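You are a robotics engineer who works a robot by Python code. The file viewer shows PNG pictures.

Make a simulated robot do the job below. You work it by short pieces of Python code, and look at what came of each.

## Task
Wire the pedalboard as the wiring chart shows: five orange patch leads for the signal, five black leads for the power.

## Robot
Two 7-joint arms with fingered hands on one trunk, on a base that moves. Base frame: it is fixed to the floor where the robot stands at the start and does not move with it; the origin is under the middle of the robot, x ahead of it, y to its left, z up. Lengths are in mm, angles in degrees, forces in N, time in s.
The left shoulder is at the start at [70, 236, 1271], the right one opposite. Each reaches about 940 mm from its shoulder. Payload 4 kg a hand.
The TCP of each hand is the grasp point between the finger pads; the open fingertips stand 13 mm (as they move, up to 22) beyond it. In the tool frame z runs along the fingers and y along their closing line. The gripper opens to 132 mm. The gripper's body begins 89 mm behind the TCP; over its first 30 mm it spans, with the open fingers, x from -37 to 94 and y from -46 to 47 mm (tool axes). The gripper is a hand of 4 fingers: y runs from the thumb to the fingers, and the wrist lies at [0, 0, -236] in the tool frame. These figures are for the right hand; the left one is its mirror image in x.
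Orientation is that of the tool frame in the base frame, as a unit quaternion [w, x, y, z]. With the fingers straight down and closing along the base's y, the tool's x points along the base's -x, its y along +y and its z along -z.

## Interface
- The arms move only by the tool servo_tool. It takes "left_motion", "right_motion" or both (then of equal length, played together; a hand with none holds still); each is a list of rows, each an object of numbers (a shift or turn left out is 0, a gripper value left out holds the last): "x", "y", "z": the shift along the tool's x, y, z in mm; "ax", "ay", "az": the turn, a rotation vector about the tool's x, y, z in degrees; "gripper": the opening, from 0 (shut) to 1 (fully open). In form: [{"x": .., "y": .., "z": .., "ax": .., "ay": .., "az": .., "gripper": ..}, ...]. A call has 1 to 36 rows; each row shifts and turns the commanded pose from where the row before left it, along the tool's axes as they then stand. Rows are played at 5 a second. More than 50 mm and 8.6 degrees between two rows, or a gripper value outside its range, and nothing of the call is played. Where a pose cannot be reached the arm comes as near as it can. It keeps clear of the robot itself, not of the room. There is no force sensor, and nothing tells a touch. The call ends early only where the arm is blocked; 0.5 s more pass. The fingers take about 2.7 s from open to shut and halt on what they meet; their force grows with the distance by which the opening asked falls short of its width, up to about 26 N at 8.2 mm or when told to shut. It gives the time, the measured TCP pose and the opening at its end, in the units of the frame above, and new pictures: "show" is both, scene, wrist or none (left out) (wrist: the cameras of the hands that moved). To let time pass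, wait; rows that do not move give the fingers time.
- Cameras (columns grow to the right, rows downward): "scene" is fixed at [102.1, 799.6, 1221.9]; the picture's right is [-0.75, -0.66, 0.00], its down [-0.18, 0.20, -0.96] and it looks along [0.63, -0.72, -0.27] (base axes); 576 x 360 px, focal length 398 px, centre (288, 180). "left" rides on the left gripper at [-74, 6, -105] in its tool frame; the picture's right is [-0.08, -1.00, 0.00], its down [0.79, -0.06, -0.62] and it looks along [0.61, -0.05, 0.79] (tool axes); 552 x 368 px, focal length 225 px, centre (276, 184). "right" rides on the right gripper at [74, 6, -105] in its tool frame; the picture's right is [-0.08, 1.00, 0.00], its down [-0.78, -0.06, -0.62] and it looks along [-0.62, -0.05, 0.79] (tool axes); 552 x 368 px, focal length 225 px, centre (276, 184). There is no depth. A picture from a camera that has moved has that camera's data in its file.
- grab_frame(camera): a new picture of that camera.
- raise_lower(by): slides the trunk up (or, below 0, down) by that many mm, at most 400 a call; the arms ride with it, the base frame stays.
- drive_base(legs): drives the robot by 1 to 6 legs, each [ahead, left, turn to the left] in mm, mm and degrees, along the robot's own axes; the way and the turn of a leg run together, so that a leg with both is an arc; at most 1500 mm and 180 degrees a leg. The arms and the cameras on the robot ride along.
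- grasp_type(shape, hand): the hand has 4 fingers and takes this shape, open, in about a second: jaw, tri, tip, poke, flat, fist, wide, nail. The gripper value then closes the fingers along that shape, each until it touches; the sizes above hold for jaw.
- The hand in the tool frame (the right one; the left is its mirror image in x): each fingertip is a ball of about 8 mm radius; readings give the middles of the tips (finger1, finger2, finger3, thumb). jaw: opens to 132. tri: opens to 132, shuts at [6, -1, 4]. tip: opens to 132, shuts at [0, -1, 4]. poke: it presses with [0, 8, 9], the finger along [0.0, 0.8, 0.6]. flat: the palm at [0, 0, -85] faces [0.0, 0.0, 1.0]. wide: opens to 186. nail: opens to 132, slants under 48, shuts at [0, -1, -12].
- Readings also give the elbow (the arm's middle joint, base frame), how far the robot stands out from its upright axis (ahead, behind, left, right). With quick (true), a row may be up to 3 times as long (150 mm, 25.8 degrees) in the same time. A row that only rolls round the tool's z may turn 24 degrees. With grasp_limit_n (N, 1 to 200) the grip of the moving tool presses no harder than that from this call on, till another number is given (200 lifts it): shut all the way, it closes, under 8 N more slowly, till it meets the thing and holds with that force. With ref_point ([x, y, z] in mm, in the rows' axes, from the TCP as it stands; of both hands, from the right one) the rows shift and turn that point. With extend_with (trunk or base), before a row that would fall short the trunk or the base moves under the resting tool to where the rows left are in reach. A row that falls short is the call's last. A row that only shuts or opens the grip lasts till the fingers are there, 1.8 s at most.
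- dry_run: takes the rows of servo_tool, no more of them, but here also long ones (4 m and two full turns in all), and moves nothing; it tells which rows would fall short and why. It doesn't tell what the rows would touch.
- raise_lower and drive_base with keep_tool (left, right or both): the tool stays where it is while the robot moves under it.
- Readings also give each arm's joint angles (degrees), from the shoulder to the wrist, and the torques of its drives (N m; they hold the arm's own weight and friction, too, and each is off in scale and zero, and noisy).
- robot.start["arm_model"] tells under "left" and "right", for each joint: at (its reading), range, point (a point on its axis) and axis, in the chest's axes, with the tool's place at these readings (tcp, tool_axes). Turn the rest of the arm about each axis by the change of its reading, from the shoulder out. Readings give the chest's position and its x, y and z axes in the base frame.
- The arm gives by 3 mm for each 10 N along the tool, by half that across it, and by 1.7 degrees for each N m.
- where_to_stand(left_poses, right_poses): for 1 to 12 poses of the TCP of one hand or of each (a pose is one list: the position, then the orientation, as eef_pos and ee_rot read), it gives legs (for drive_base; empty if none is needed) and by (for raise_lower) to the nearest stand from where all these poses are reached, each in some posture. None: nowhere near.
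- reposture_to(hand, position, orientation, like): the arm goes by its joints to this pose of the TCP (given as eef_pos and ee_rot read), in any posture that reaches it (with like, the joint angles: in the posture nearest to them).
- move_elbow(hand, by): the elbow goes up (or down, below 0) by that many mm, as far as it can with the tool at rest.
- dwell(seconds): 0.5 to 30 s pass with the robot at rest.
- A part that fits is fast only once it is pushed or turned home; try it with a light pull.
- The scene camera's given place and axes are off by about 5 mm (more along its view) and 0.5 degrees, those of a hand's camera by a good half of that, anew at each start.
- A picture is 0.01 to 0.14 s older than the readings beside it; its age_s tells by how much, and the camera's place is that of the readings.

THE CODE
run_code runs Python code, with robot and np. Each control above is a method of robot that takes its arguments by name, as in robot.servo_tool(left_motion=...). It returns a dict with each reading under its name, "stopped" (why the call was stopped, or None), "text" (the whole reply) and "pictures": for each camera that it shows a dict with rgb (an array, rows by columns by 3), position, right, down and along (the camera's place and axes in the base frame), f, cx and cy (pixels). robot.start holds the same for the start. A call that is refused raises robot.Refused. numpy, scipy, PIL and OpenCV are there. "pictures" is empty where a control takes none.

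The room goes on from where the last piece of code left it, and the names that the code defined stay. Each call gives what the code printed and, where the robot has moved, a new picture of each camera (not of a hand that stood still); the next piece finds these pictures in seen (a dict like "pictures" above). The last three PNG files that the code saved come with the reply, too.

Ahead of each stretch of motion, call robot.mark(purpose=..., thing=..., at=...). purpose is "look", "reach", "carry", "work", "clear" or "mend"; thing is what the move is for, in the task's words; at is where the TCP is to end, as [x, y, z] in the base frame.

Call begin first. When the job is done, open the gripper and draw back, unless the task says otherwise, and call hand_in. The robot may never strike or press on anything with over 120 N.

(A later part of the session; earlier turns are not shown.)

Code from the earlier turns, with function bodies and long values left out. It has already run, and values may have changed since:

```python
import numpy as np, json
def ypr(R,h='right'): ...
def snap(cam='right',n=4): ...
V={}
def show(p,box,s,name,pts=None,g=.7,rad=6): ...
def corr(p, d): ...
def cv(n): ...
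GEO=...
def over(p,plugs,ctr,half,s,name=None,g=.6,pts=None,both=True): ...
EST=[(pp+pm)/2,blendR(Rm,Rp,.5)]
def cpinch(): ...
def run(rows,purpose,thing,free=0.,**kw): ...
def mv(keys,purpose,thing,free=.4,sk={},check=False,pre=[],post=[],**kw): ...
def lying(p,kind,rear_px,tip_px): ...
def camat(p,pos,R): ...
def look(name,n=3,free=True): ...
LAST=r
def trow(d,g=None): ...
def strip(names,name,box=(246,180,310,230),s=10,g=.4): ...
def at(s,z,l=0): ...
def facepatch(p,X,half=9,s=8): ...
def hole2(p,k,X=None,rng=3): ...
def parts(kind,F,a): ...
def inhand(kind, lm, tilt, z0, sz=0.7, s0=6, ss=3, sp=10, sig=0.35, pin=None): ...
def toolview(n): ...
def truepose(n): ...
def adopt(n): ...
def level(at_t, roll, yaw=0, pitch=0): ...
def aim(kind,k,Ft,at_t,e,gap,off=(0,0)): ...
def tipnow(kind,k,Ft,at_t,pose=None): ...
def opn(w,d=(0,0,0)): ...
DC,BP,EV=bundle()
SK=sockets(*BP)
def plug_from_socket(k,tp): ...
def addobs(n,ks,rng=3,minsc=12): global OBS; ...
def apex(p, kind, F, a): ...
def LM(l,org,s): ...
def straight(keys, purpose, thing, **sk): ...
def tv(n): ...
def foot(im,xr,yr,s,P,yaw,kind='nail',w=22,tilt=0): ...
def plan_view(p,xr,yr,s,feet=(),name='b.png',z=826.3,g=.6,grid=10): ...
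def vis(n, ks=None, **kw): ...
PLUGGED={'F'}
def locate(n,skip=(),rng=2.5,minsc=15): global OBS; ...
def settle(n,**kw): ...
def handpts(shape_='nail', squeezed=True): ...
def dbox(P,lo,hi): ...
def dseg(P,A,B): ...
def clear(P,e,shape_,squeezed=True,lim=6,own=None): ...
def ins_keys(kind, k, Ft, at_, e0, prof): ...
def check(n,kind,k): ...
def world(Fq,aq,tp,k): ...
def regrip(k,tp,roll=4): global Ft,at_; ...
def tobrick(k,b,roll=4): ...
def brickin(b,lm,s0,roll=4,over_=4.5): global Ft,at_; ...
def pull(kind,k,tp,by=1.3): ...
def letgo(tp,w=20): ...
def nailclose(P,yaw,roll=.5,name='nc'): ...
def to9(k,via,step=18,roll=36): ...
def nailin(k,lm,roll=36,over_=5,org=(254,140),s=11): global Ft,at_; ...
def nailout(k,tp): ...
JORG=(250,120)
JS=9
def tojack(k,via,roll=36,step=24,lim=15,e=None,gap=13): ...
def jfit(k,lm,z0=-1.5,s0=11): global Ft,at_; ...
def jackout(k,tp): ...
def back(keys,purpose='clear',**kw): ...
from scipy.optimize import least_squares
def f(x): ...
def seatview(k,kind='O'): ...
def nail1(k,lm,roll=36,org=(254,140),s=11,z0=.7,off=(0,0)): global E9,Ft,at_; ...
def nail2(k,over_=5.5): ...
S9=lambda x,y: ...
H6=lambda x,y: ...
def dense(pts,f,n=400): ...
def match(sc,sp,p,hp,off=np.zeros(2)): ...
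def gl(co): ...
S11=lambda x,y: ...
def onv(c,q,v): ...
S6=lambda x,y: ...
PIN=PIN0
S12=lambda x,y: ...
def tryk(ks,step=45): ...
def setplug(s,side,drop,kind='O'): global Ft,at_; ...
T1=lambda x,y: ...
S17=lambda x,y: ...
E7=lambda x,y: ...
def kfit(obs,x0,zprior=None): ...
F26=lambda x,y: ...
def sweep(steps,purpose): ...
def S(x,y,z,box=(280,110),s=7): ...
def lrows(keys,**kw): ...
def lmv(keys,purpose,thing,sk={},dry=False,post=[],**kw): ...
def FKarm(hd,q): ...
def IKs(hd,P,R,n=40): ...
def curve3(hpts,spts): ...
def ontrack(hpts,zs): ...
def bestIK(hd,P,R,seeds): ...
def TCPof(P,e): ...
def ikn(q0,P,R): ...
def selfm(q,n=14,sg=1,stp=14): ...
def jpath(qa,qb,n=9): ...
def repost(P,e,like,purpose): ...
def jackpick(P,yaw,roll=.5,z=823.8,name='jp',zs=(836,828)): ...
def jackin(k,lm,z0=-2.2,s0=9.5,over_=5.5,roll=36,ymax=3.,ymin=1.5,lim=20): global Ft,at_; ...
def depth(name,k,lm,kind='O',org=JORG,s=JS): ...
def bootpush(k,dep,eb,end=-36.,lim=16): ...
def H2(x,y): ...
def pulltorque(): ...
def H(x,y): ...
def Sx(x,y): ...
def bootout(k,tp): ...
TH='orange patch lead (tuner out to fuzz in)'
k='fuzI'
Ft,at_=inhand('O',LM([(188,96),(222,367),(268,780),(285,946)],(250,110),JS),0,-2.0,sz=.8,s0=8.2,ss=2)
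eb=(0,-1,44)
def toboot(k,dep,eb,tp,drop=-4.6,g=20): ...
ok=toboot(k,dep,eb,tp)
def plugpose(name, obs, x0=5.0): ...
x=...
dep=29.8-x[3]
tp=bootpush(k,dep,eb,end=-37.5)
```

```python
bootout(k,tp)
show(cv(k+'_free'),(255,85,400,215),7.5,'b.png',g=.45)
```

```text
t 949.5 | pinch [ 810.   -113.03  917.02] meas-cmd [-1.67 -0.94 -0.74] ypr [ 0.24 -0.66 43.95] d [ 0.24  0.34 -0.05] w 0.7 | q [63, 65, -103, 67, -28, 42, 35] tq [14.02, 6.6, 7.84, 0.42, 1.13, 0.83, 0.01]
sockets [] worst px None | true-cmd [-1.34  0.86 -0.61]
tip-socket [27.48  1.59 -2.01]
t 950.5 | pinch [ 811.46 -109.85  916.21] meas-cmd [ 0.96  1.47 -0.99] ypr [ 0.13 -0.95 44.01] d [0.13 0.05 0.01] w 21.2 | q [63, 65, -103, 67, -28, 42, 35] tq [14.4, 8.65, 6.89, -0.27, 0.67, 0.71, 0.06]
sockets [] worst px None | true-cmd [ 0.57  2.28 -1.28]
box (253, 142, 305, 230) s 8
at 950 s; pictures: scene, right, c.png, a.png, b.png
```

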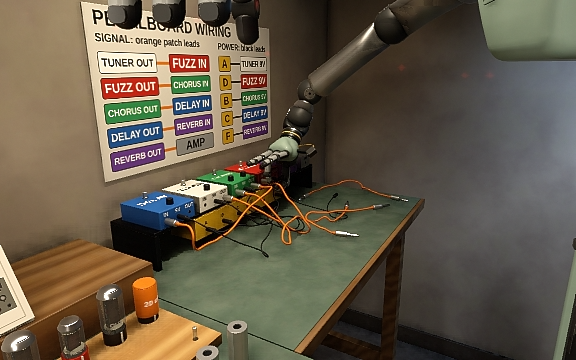

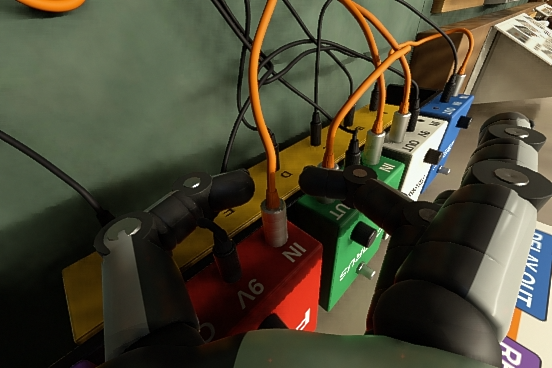

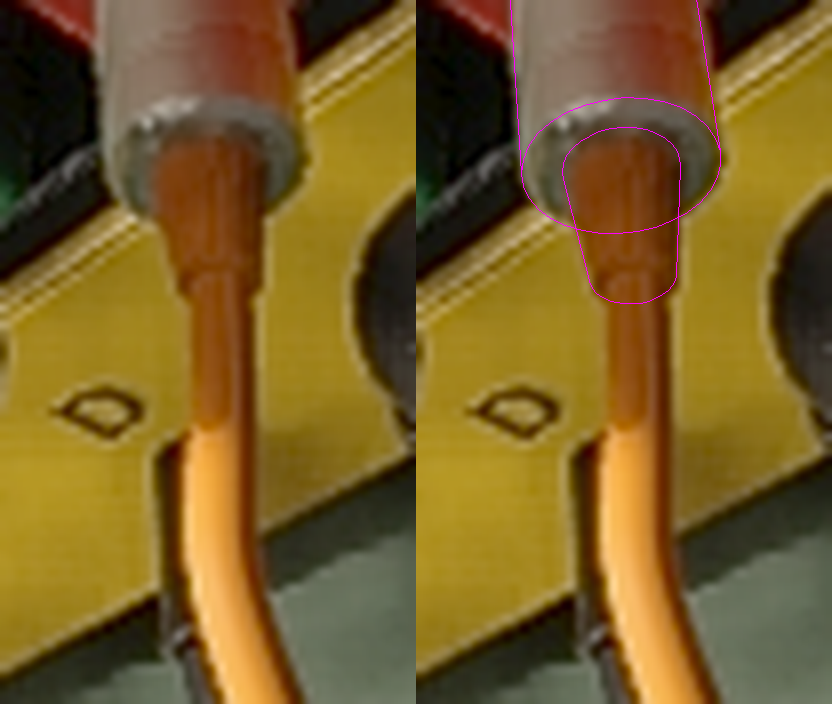

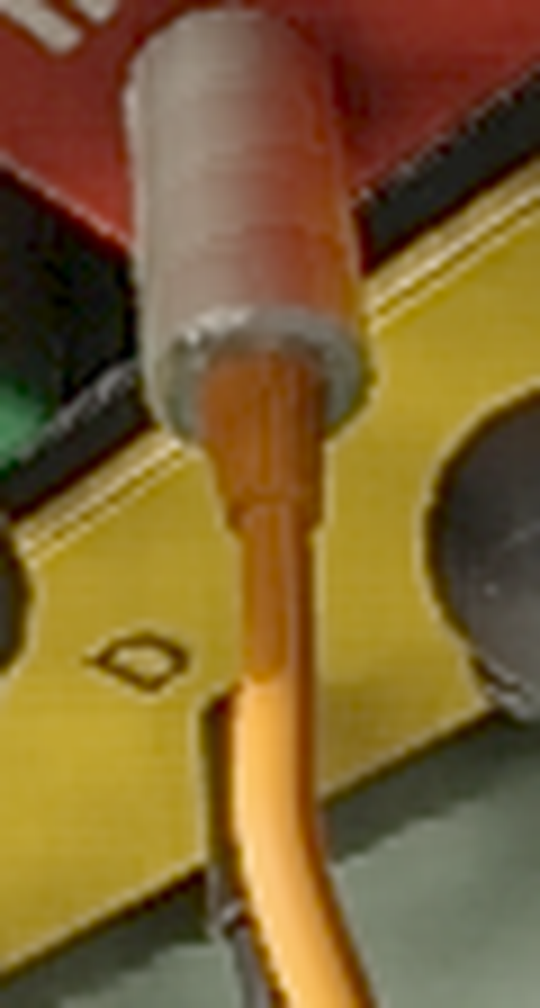

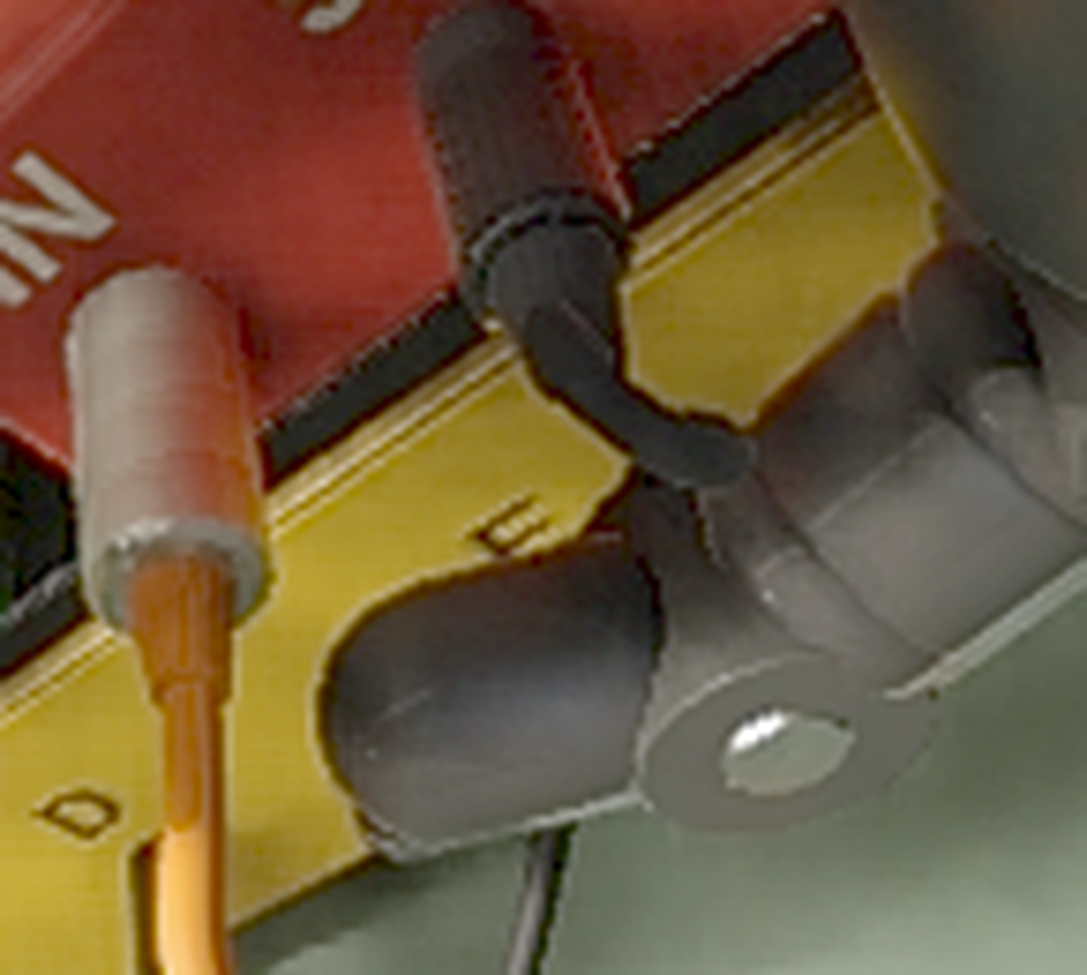

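```python
x=plugpose(k+'_free',[('O',k,LM([None,(222,10),(262,345),(272,497)],JORG,JS),True),('K','fuz9',LM([None,(482,3),(548,222),None],(255,85),7.5),False)],0)
PLUGGED.add('fuzI');TH='orange patch lead (fuzz out to chorus in)'
P0=cpinch();up=-EST[1][:,2]
r=mv([(P0+[-22,0,0],eb),(P0+[-30,0,0]+28*up,eb),((740,-150,990),(15,0,25)),((620,-100,975),(120,0,0)),((600,-95,925),(160,0,0))],'reach',TH,check=True,step=38,blend=12,g=25/132)
p=look('o1h',4);h=tv('o1h')
plan_view(h,(490,720),(-230,20),4,[],name='b.png',z=828,grid=20)
sp=snap('scene',3);show(sp,(220,150,400,290),6,'a.png',g=.7)
```

```text
offset,gap [-0.19 -0.03 -0.12  0.95] sd [0.66 0.24 0.4  0.39] res [ 0.3  0.7 -0.5  0.6 -0.1 -1.  -0.2 -0.5  0.5  0.2]
t 956.6 | pinch [599.67 -93.32 923.7 ] meas-cmd [-0.34  1.65 -1.3 ] ypr [159.94  -0.02   0.23] d [-0.06 -0.02  0.23] w 24.2 | q [85, 65, -125, 123, -57, -22, -87] tq [11.82, 1.61, 6.0, 2.24, -0.03, -0.07, 0.07]
at 957 s; pictures: scene, right, b.png, a.png
```

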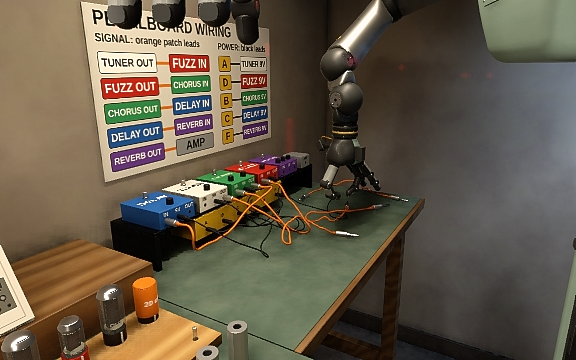

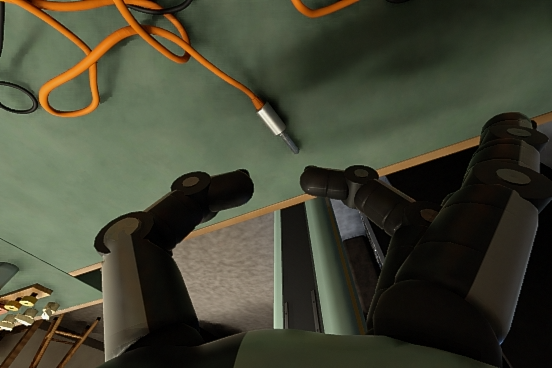

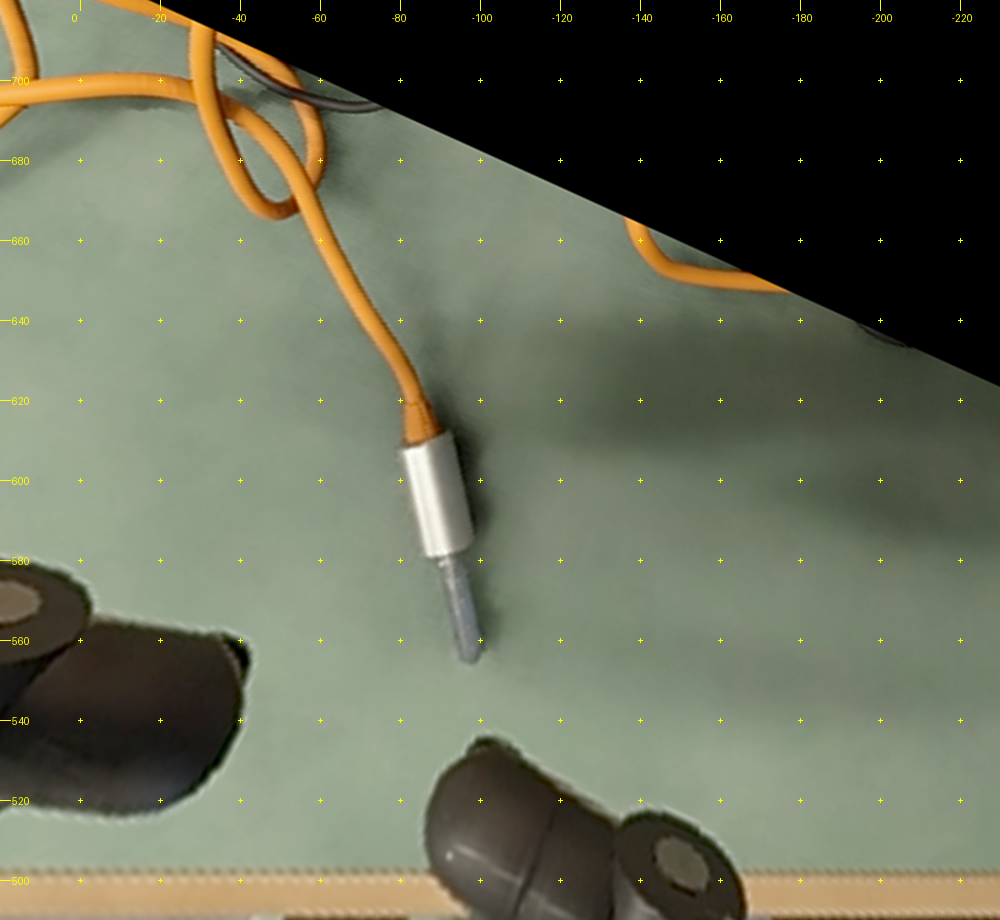

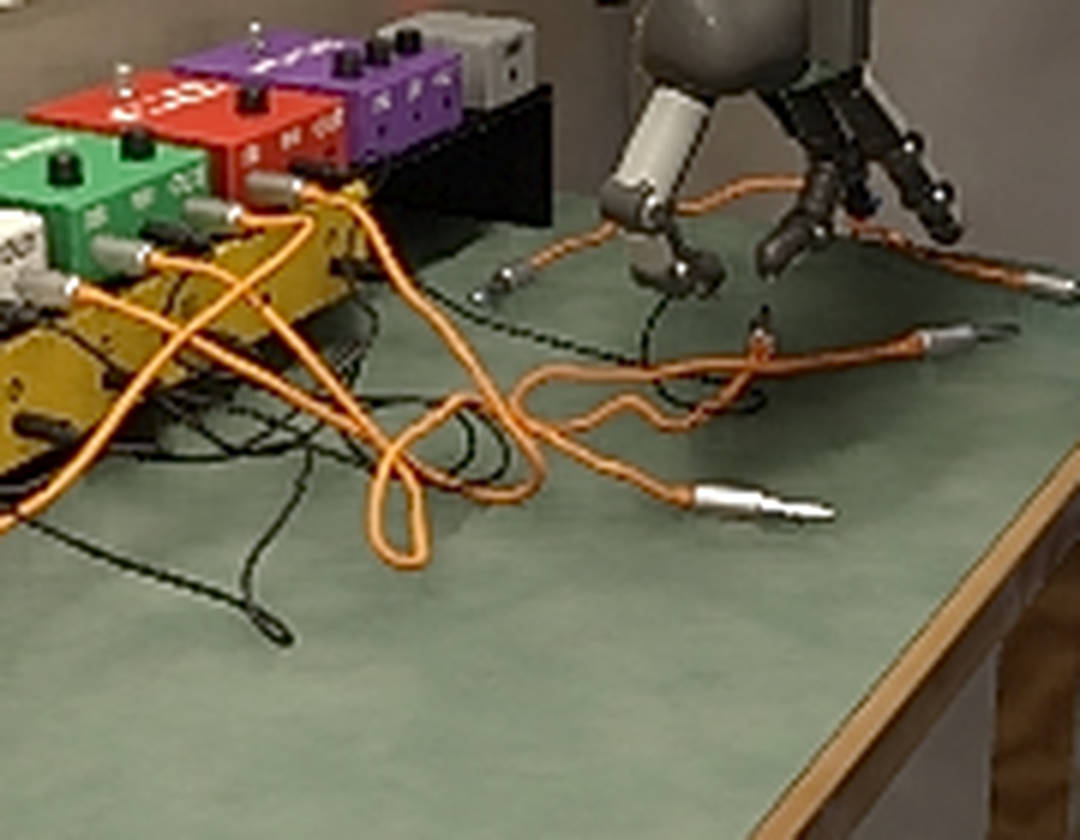

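```python
import inspect
plan_view(tv('o1h'),(520,760),(-260,20),3.5,[((601.6,-87.7),191,'nail',25)],name='b.png',z=828)
p=snap('scene',3);show(p,(220,150,400,290),6,'a.png')
```

```text
at 957 s; pictures: b.png, a.png
```

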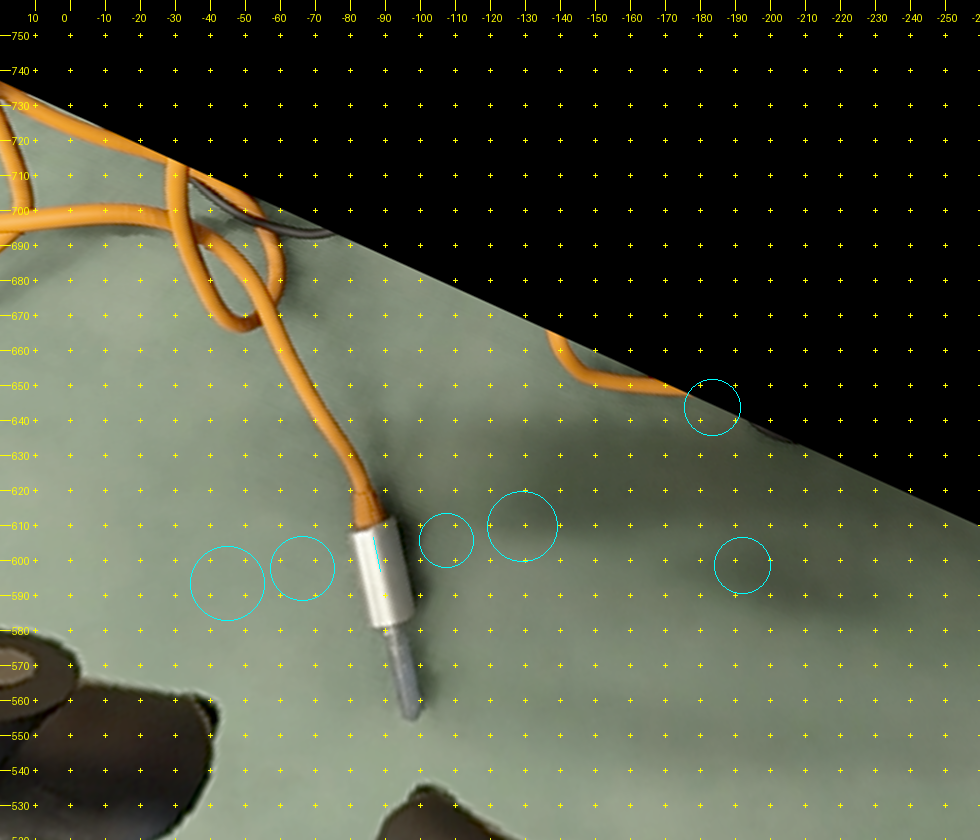

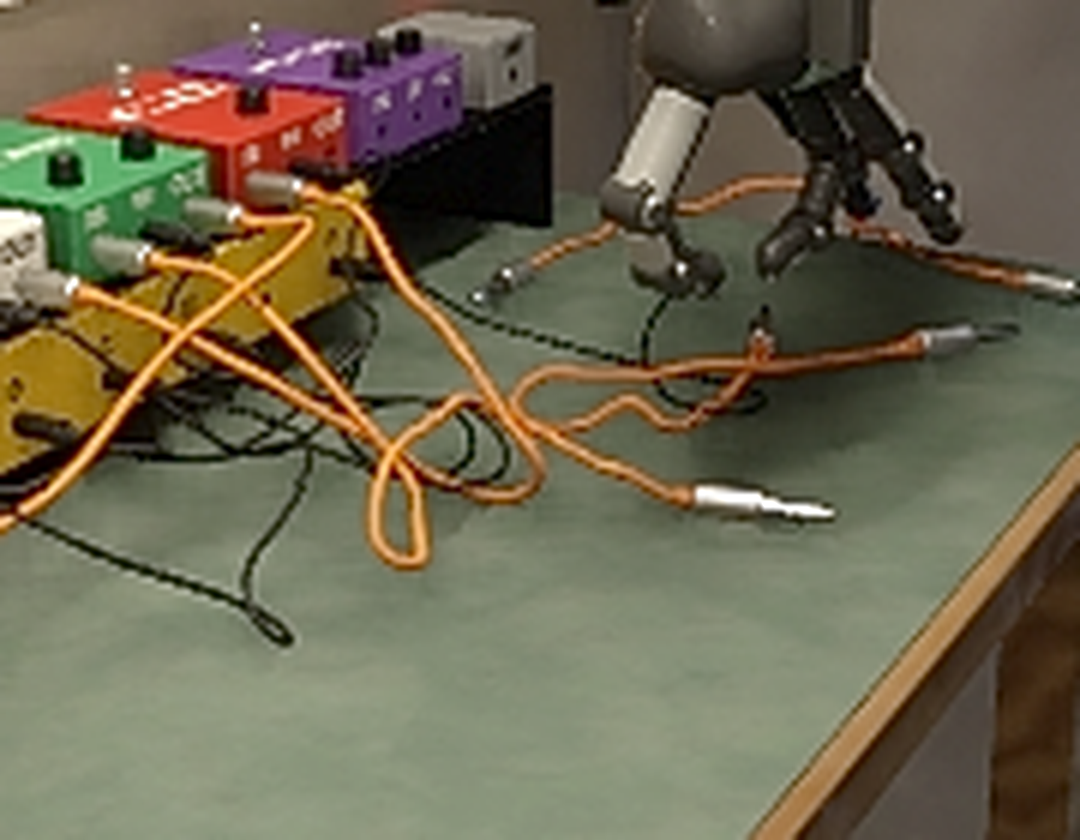

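```python
print(LAST['right_fingertips'],PIN)
r=mv([((601.3,-88.3,880),(186,0,.3)),((601.3,-88.3,852),(191.5,0,.5))],'reach',TH,check=True,step=30)
look('o1i',3)
plan_view(tv('o1i'),(540,680),(-215,-25),5,[((601.3,-88.3),191.5,'nail',25)],name='b.png',z=828)
```

```text
[[23.6, 103.0, -12.4], [-0.4, 19.1, -11.3], [-23.6, 102.3, -11.5], [0.2, -21.7, -13.0]] [ 0.  -1.  -7.8]
t 959.1 | pinch [601.19 -87.44 852.19] meas-cmd [-0.15  0.87  0.19] ypr [-168.74    0.18    0.32] d [-0.24  0.18 -0.18] w 24.2 | q [74, 58, -125, 112, -47, -24, -124] tq [12.8, 3.85, 5.58, 3.09, -0.19, -0.01, 0.0]
at 959 s; pictures: scene, right, b.png
```

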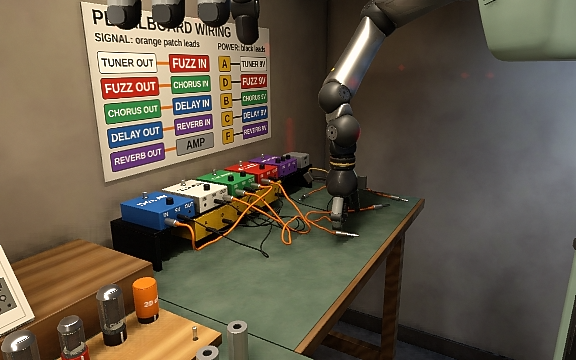

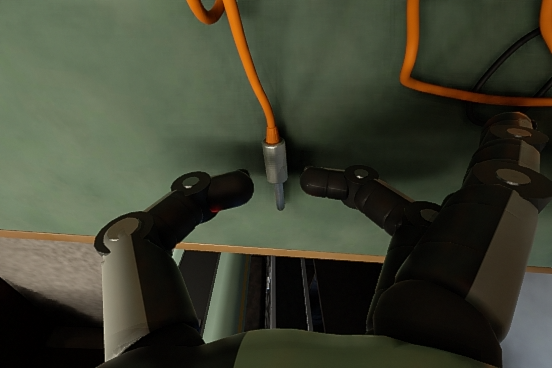

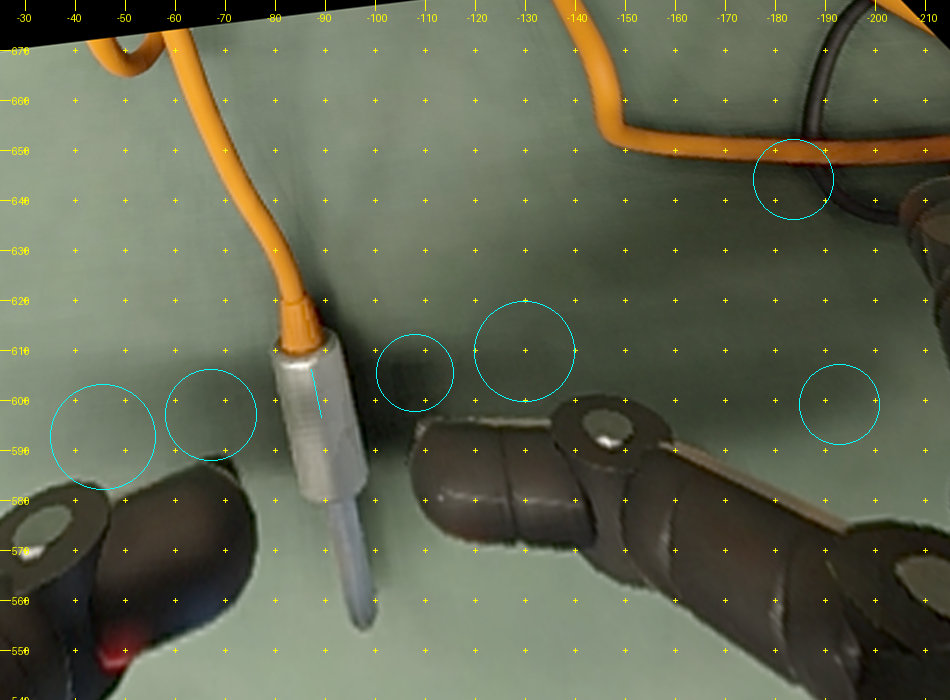

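```python
ok=jackpick((602.6,-87.8),185.5,.5,name='o1j');print(ok)
```

```text
t 960.2 | pinch [604.29 -87.94 824.69] meas-cmd [ 1.73 -0.1   0.89] ypr [-174.45   -0.31    0.28] d [ 0.05 -0.31 -0.22] w 24.6 | q [70, 56, -124, 107, -43, -24, -120] tq [11.49, 3.79, 4.94, 2.91, -0.07, 0.04, 0.05]
t 961.1 | pinch [604.22 -87.84 824.9 ] meas-cmd [1.65 0.02 1.09] ypr [-174.45   -0.21    0.15] d [ 0.05 -0.21 -0.35] w 11.6 | q [70, 56, -124, 107, -43, -24, -121] tq [12.16, 4.87, 4.65, 2.55, -0.17, -0.02, 0.05]
t 962.4 | pinch [603.41 -88.8  853.1 ] meas-cmd [ 0.85 -0.95 -0.71] ypr [-174.45   -0.32    0.16] d [ 0.05 -0.32 -0.34] w 9.4 | q [73, 59, -123, 112, -47, -24, -119] tq [12.44, 2.97, 5.73, 2.33, -0.18, 0.07, 0.04]
[[22.4, 81.5, 1.7], [-0.4, 11.3, -10.8], [-23.2, 86.8, -0.8], [0.5, -16.3, -12.3]]
True
at 962 s; pictures: scene, right, a.png
```

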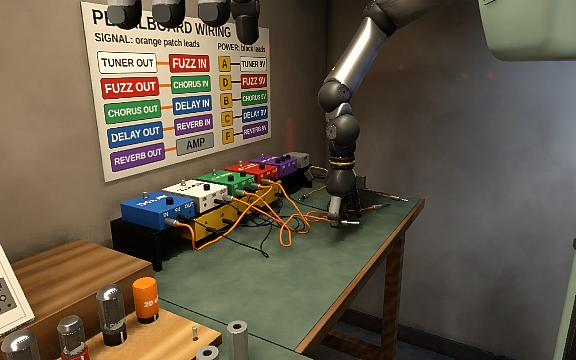

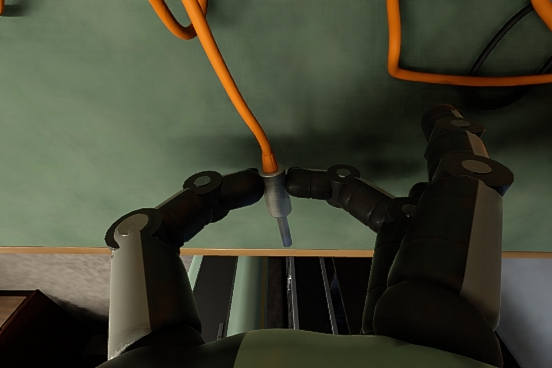

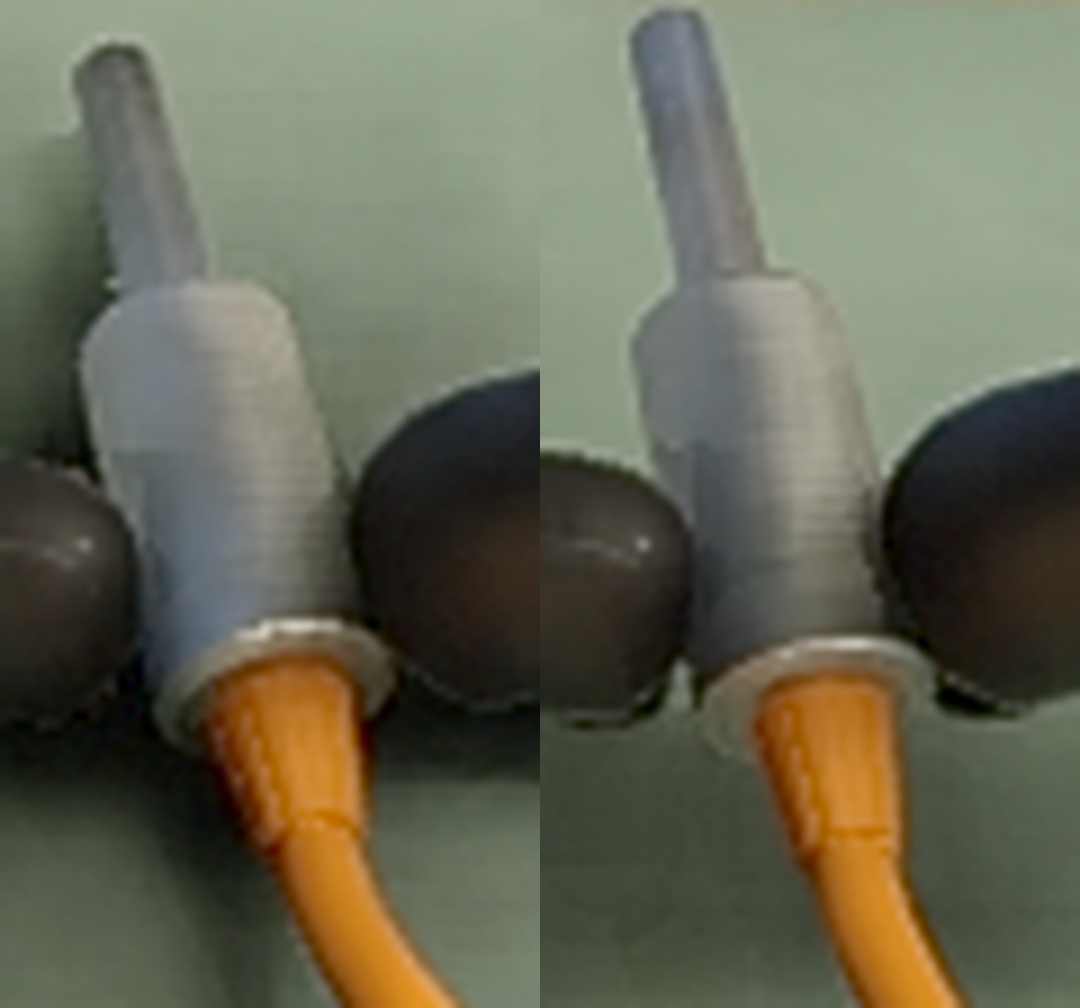

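```python
Ft,at_=inhand('O',LM([(125,12),(205,273),(282,672),(310,830)],JORG,JS),0,-2.5,sz=1,s0=9,ss=2)
print(level(at_,36))
via=[((622,-86,890),(168,0,.5)),((660,-92,918),(110,0,3)),((695,-130,926),(55,0,12)),((728,-176,926),(15,0,28))]
e=(0,-2,36)
tryk(via+[(aim('O','fuzO',Ft,at_,e,13),e)],step=24)
print(aim('O','fuzO',Ft,at_,e,13))
clear(aim('O','fuzO',Ft,at_,(1.5,-1,36),-29.8),(1.5,-1,36),'nail',own='fuzO',lim=8)
```

```text
s,side,drop,pitch,yaw [ 7.92 -0.15 -2.1   5.59  6.38] sd [0.55 0.16 0.82 0.6  0.25] res [ 0.7  0.  -1.  -0.1 -0.2 -0.1  0.5  0.2]
(np.float64(-7.861852762066705), np.float64(-10.260276322038173), 36)
46 every row is in reach
[ 786.73 -183.07  914.44]
clear: {'wingF/fuz': -3.5, 'palm/knob-265': -2.7, 'thumb/rev': 3.4, 'finger/plug fuz9': 6.1, 'thumb/shelf': 6.1, 'wingF/knob-147': 7.2}
at 962 s; pictures: scene
```

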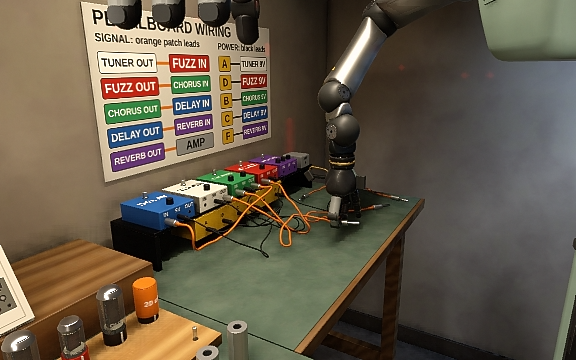

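```python
for st in (28,32,36):tryk(via+[(aim('O','fuzO',Ft,at_,e,13),e)],step=st)
for ee in ((1.5,-1,36),(1.5,-7,36),(1.5,-4,36),(3,-4,36)):
    print(ee,end=' ');clear(SK['fuzO']+[-19.3,-1,-1.6],ee,'nail',own='fuzO',lim=7)
```

```text
40 every row is in reach
35 every row is in reach
32 every row is in reach
(1.5, -1, 36) clear: {'wingF/fuz': 2.4, 'palm/knob-265': 3.2, 'thumb/rev': 4.1}
(1.5, -7, 36) clear: {'thumb/rev': -2.4, 'palm/knob-265': 0.2, 'wingF/fuz': 0.6, 'thumb/shelf': 6.6}
(1.5, -4, 36) clear: {'thumb/rev': 0.8, 'palm/knob-265': 1.2, 'wingF/fuz': 1.5}
(3, -4, 36) clear: {'thumb/rev': -0.9, 'palm/knob-265': 1.4, 'wingF/fuz': 1.6, 'thumb/shelf': 6.6}
at 962 s; pictures: scene
```

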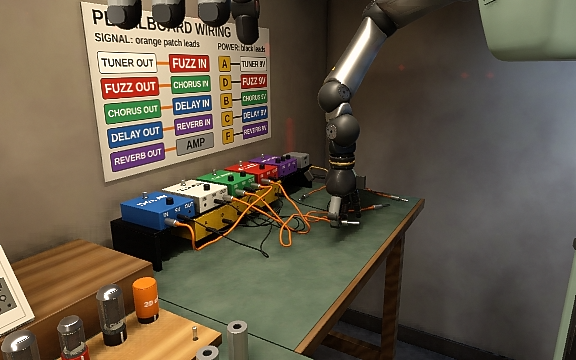

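```python
tojack('fuzO',via,lim=10,e=(0,-3,36),step=32,gap=15)
```

```text
t 969.8 | pinch [ 785.23 -182.61  914.7 ] meas-cmd [ 0.57  0.94 -0.37] ypr [-0.22 -3.26 36.13] d [-0.22 -0.26  0.13] w 8.8 | q [61, 70, -96, 67, -44, 38, 23] tq [12.38, 10.2, 7.21, -0.03, 0.41, 0.64, 0.12]
[[22.3, 77.7, 3.4], [-0.4, 11.3, -10.8], [-23.2, 83.5, 1.4], [0.3, -15.5, -12.2]]
sockets ['fuzO', 'revI'] worst px 0.06 | true-cmd [ 0.19 -0.25 -0.46]
at 970 s; pictures: scene, right, a.png
```

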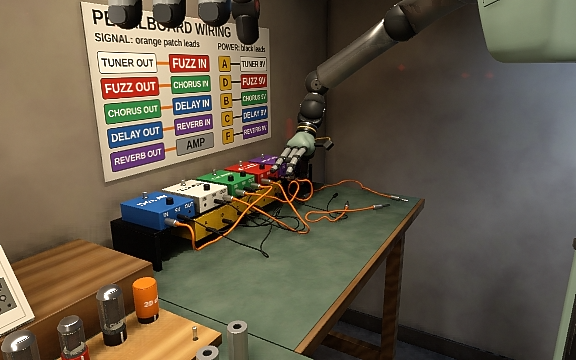

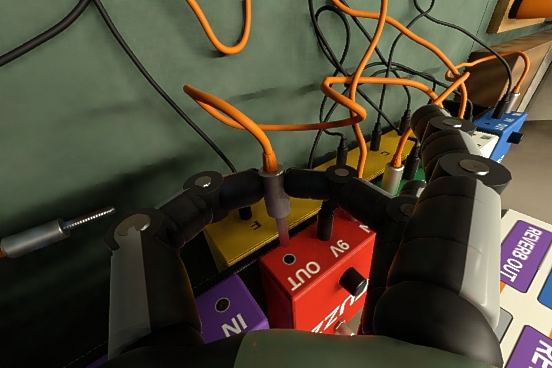

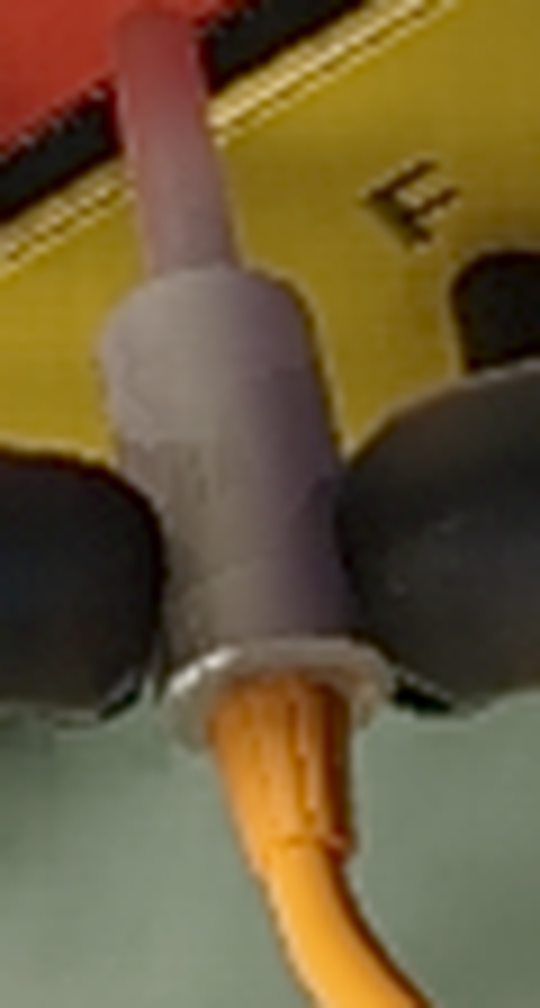

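```python
Ft,at_=inhand('O',LM([(153,9),(203,265),(278,678),(302,843)],JORG,JS),0,-2.2,sz=.8,s0=8,ss=3)
e=level(at_,36);print(e)
print(tipnow('O','fuzO',Ft,at_))
```

```text
s,side,drop,pitch,yaw [ 8.75  0.03 -3.06  5.71  4.35] sd [0.48 0.13 0.7  0.55 0.24] res [-0.1 -0.3  0.3  0.7 -0.3 -0.1  0.1 -0.2]
(np.float64(-5.3483140571484284), np.float64(-8.87948932404702), 36)
[-14.94  -1.82  -0.6 ]
at 970 s; pictures: none, as the robot has not moved
```

```python
def jackin2(k,roll=36,yf=1.5,tf=-1.5,over_=5.5,lim=20,f0=.25):
    e=level(at_,roll);dy=yf-e[0];dt=tf-e[1];L=GEO['O']['Lt']
    fr=[(9,f0,1),(4.5,f0,1),(1.5,f0,1),(-1,f0,1),(-3.5,f0,1),(-7,f0,0),(-11.5,f0,0),(-16,.45,0),(-20,.7,0),(-24,.9,0),(-27.5,1,0),(-L-2,1,0),(-L-over_,1,0),(-L-over_,1,0)]
    keys=ins_keys('O',k,Ft,at_,e,[(g,dy*f,dt*f,o) for g,f,o in fr])
    clear(keys[-1][0]-[over_,0,0],keys[-1][1],'nail',own=k,lim=4)
    r=straight(keys[:8],'work',TH)
    look(k+'_mid',2,free=False);tp=locate(k+'_mid',skip=(k,));d=tipnow('O',k,Ft,at_,tp);print('mid',d)
    if r['right_gripper_width']<5 or d[0]<12:
        strip([k+'_s',k+'_mid'],'a.png',box=(250,120,310,232),s=7,g=.55);return None
    r=straight(keys[8:],'work',TH,grasp_limit_n=lim)
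    tp=check(k+'_in','O',k)
    strip([k+'_s',k+'_in'],'a.png',box=(250,120,310,232),s=7,g=.55)
    return tp
tp=jackin2('fuzO')
```

```text
clear: {'wingF/fuz': 1.4, 'palm/knob-265': 2.2, 'thumb/rev': 2.7}
t 971.7 | pinch [ 813.54 -179.71  916.7 ] meas-cmd [-2.53  0.5  -2.19] ypr [-2.05 -5.56 35.87] d [ 0.21 -0.   -0.13] w 8.7 | q [64, 63, -99, 56, -49, 43, 21] tq [16.74, 8.23, 7.71, -2.33, 1.63, -0.07, 0.03]
sockets ['E', 'revI'] worst px 0.06 | true-cmd [-3.14  0.04 -1.74]
mid [12.76  1.13  0.35]
t 973.1 | pinch [ 829.93 -182.28  920.16] meas-cmd [-5.42 -2.1   1.24] ypr [ 1.22 -1.75 35.56] d [-0.28 -0.25 -0.44] w 7.0 | q [65, 62, -100, 53, -48, 43, 19] tq [19.65, 7.76, 9.5, -2.92, 3.44, -0.78, -0.02]
sockets ['E', 'revO'] worst px 0.08 | true-cmd [-4.75 -1.05  0.04]
tip-socket [30.13  0.88  4.59]
at 973 s; pictures: scene, right, a.png
```

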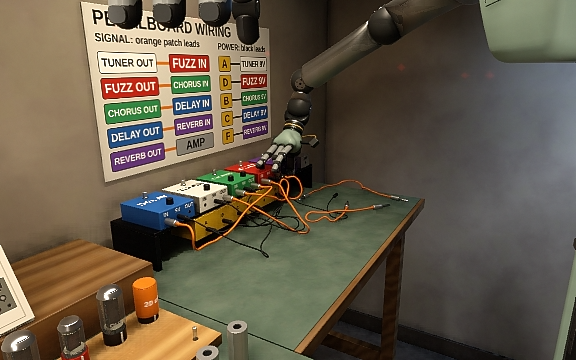

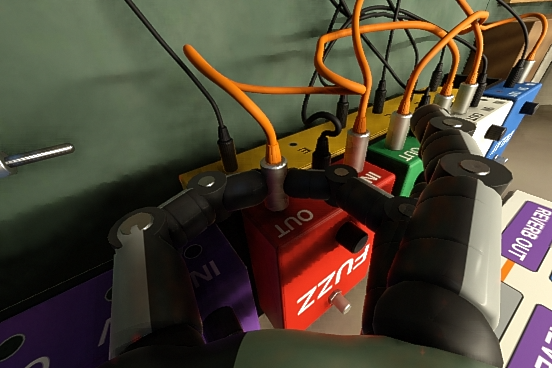

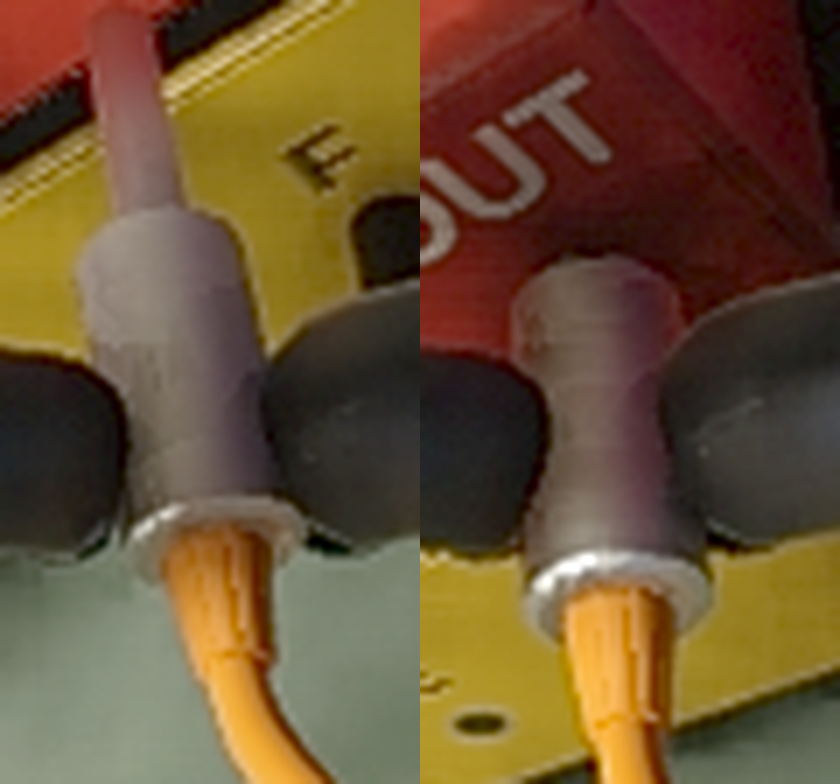

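```python
gap=depth('fuzO_in','fuzO',[None,(175,260),(197,585),(212,722)],s=7)
cam=corr(camat(V['fuzO_in'],*V['fuzO_in']['true']),DC)
over(cam,[('O',SK['fuzO']-[gap,0,0],np.array([1.,0,0]))],np.array([279,176]),(26,44),8,'c.png',g=.6)
```

```text
gap [4.2] res [ 0.   0.9  0.   0.1 -0.8 -0.7]
box (253, 132, 305, 220) s 8
at 973 s; pictures: c.png
```

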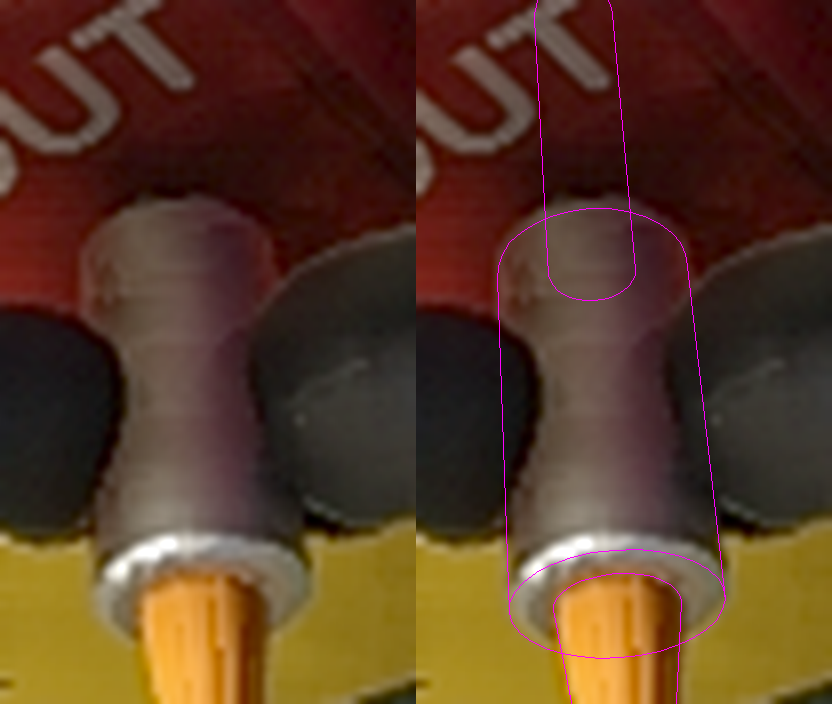

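```python
dep=29.8-4.0;eb=(1,0,36)
print(toboot('fuzO',dep,eb,tp))
```

```text
t 974.9 | pinch [ 829.29 -182.88  918.55] meas-cmd [-1.78 -1.74 -0.4 ] ypr [ 1.58 -1.39 35.64] d [ 0.08  0.11 -0.36] w 21.2 | q [65, 62, -99, 55, -47, 42, 19] tq [14.45, 8.41, 6.3, -0.94, 0.31, 0.73, 0.02]
t 975.9 | pinch [ 806.39 -179.4   915.56] meas-cmd [-2.16  0.32 -2.59] ypr [ 1.24  0.19 35.58] d [ 0.24  0.19 -0.42] w 20.7 | q [62, 68, -97, 66, -41, 37, 24] tq [13.19, 9.96, 7.64, -0.59, 0.58, 0.73, 0.04]
sockets ['E', 'revI'] worst px 0.13 | true-cmd [-0.53  1.27 -1.02]
off [-1.14  1.31 -1.12]
True
at 976 s; pictures: scene, right, b.png
```

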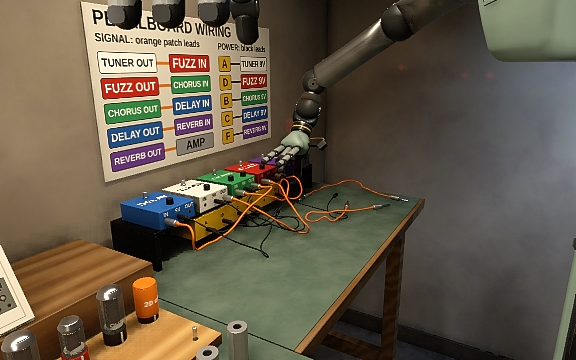

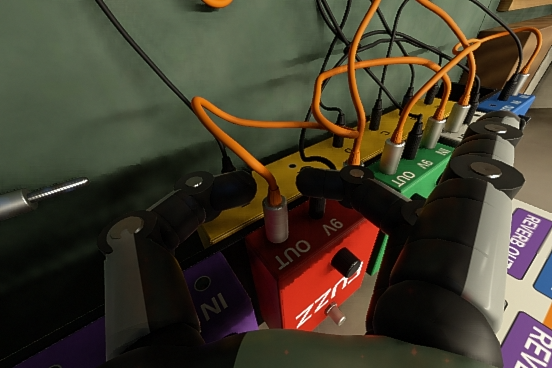

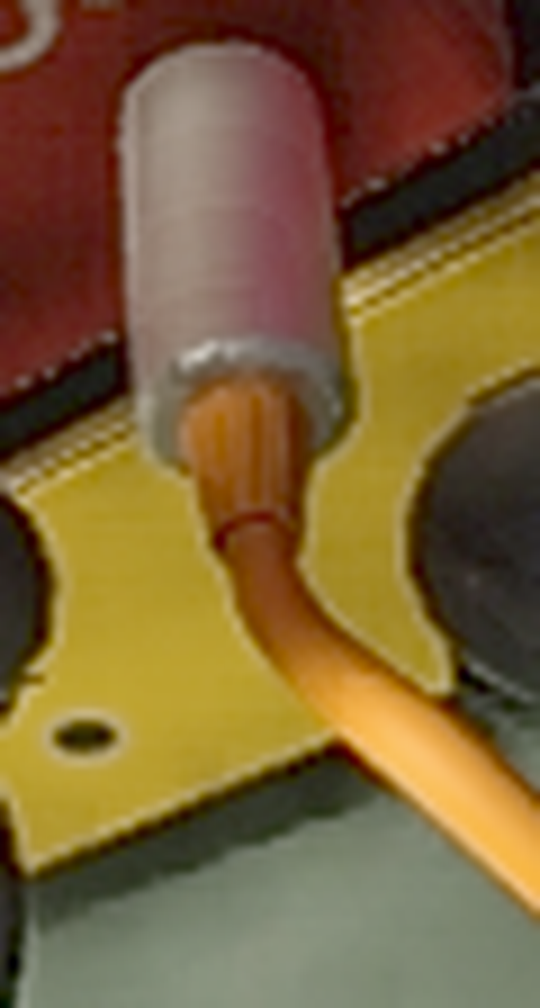

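```python
x=plugpose('fuzO_b',[('O','fuzO',LM([None,(220,44),(245,376),(257,515)],JORG,JS),True)],x0=4.)
print(cpinch(),aim('O','fuzO',Ft,at_,eb,-dep))
```

```text
offset,gap [ 0.    0.63 -1.01  4.55] sd [1.5  0.52 0.8  1.76] res [ 0.   0.2  0.1  0.1 -0.1 -0.2]
[ 807.42 -178.45  916.99] [ 808.55 -179.76  918.11]
at 976 s; pictures: none, as the robot has not moved
```

```python
EST[0]=EST[0]+x[:3]*.6
tp=bootpush('fuzO',dep,eb,end=-37.5)
```

```text
t 976.5 | pinch [ 807.93 -181.48  919.92] meas-cmd [-0.61 -1.71  1.81] ypr [ 0.96  0.03 36.07] d [-0.04  0.03  0.07] w 20.7 | q [62, 68, -97, 65, -42, 38, 24] tq [13.3, 9.46, 6.69, -0.49, 0.32, 0.64, 0.02]
t 978.4 | pinch [ 807.49 -180.58  920.42] meas-cmd [-1.05 -0.81  2.31] ypr [ 1.27  0.25 36.05] d [0.27 0.25 0.05] w 0.0 | q [62, 69, -97, 65, -42, 38, 24] tq [13.35, 9.51, 6.94, -0.91, 0.39, 0.52, 0.06]
t 979.5 | pinch [ 812.09 -181.25  919.02] meas-cmd [-8.2  -1.49  0.91] ypr [ 0.82 -0.38 35.99] d [-0.18 -0.38 -0.01] w 0.0 | q [62, 67, -98, 62, -43, 39, 23] tq [19.03, 9.45, 11.71, -3.91, 3.96, -1.33, 0.11]
sockets ['E', 'revI'] worst px 0.04 | true-cmd [-8.23 -1.    1.12]
tip-socket [29.34 -0.93  0.74]
[[22.5, 77.9, 3.7], [-0.4, 5.8, -11.7], [-22.8, 76.4, 4.1], [0.4, -11.5, -12.2]]
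at 980 s; pictures: scene, right, a.png
```

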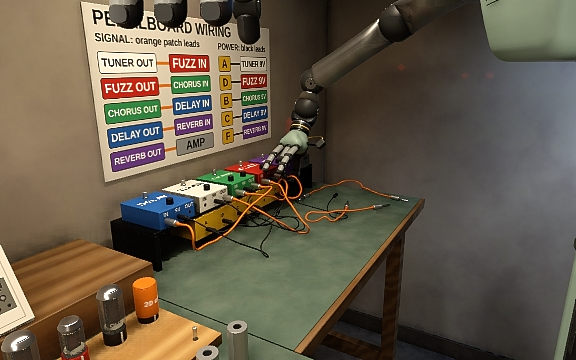

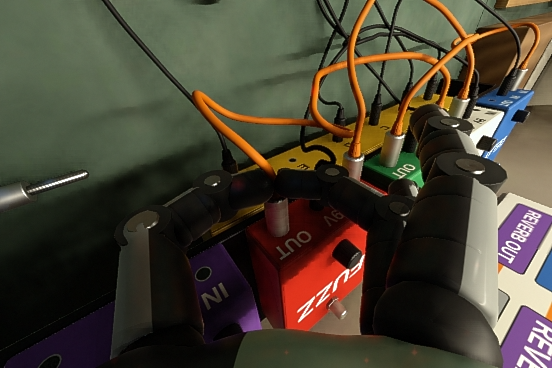

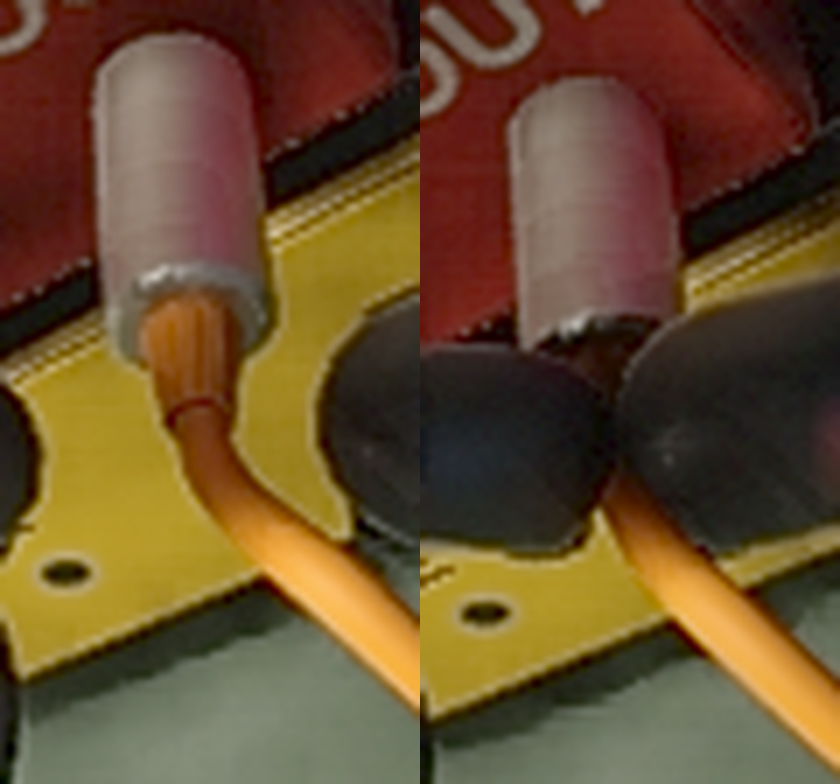

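```python
gap=depth('fuzO_in','fuzO',[None,(165,78),None,None],s=7)
def ovl(n,ks,c=(279,150),half=(30,44),name='c.png'):
    cam=corr(camat(V[n],*V[n]['true']),DC)
    over(cam,[('O',SK[k]-[g,0,0],np.array([1.,0,0])) for k,g in ks],np.array(c),half,8,name,g=.6)
ovl('fuzO_in',[('fuzO',0)])
ovl('fuzO_b',[('fuzO',0)],name='b.png')
```

```text
gap [0.2] res [-0.1  0. ]
box (249, 106, 309, 194) s 8
box (249, 106, 309, 194) s 8
at 980 s; pictures: c.png, b.png
```

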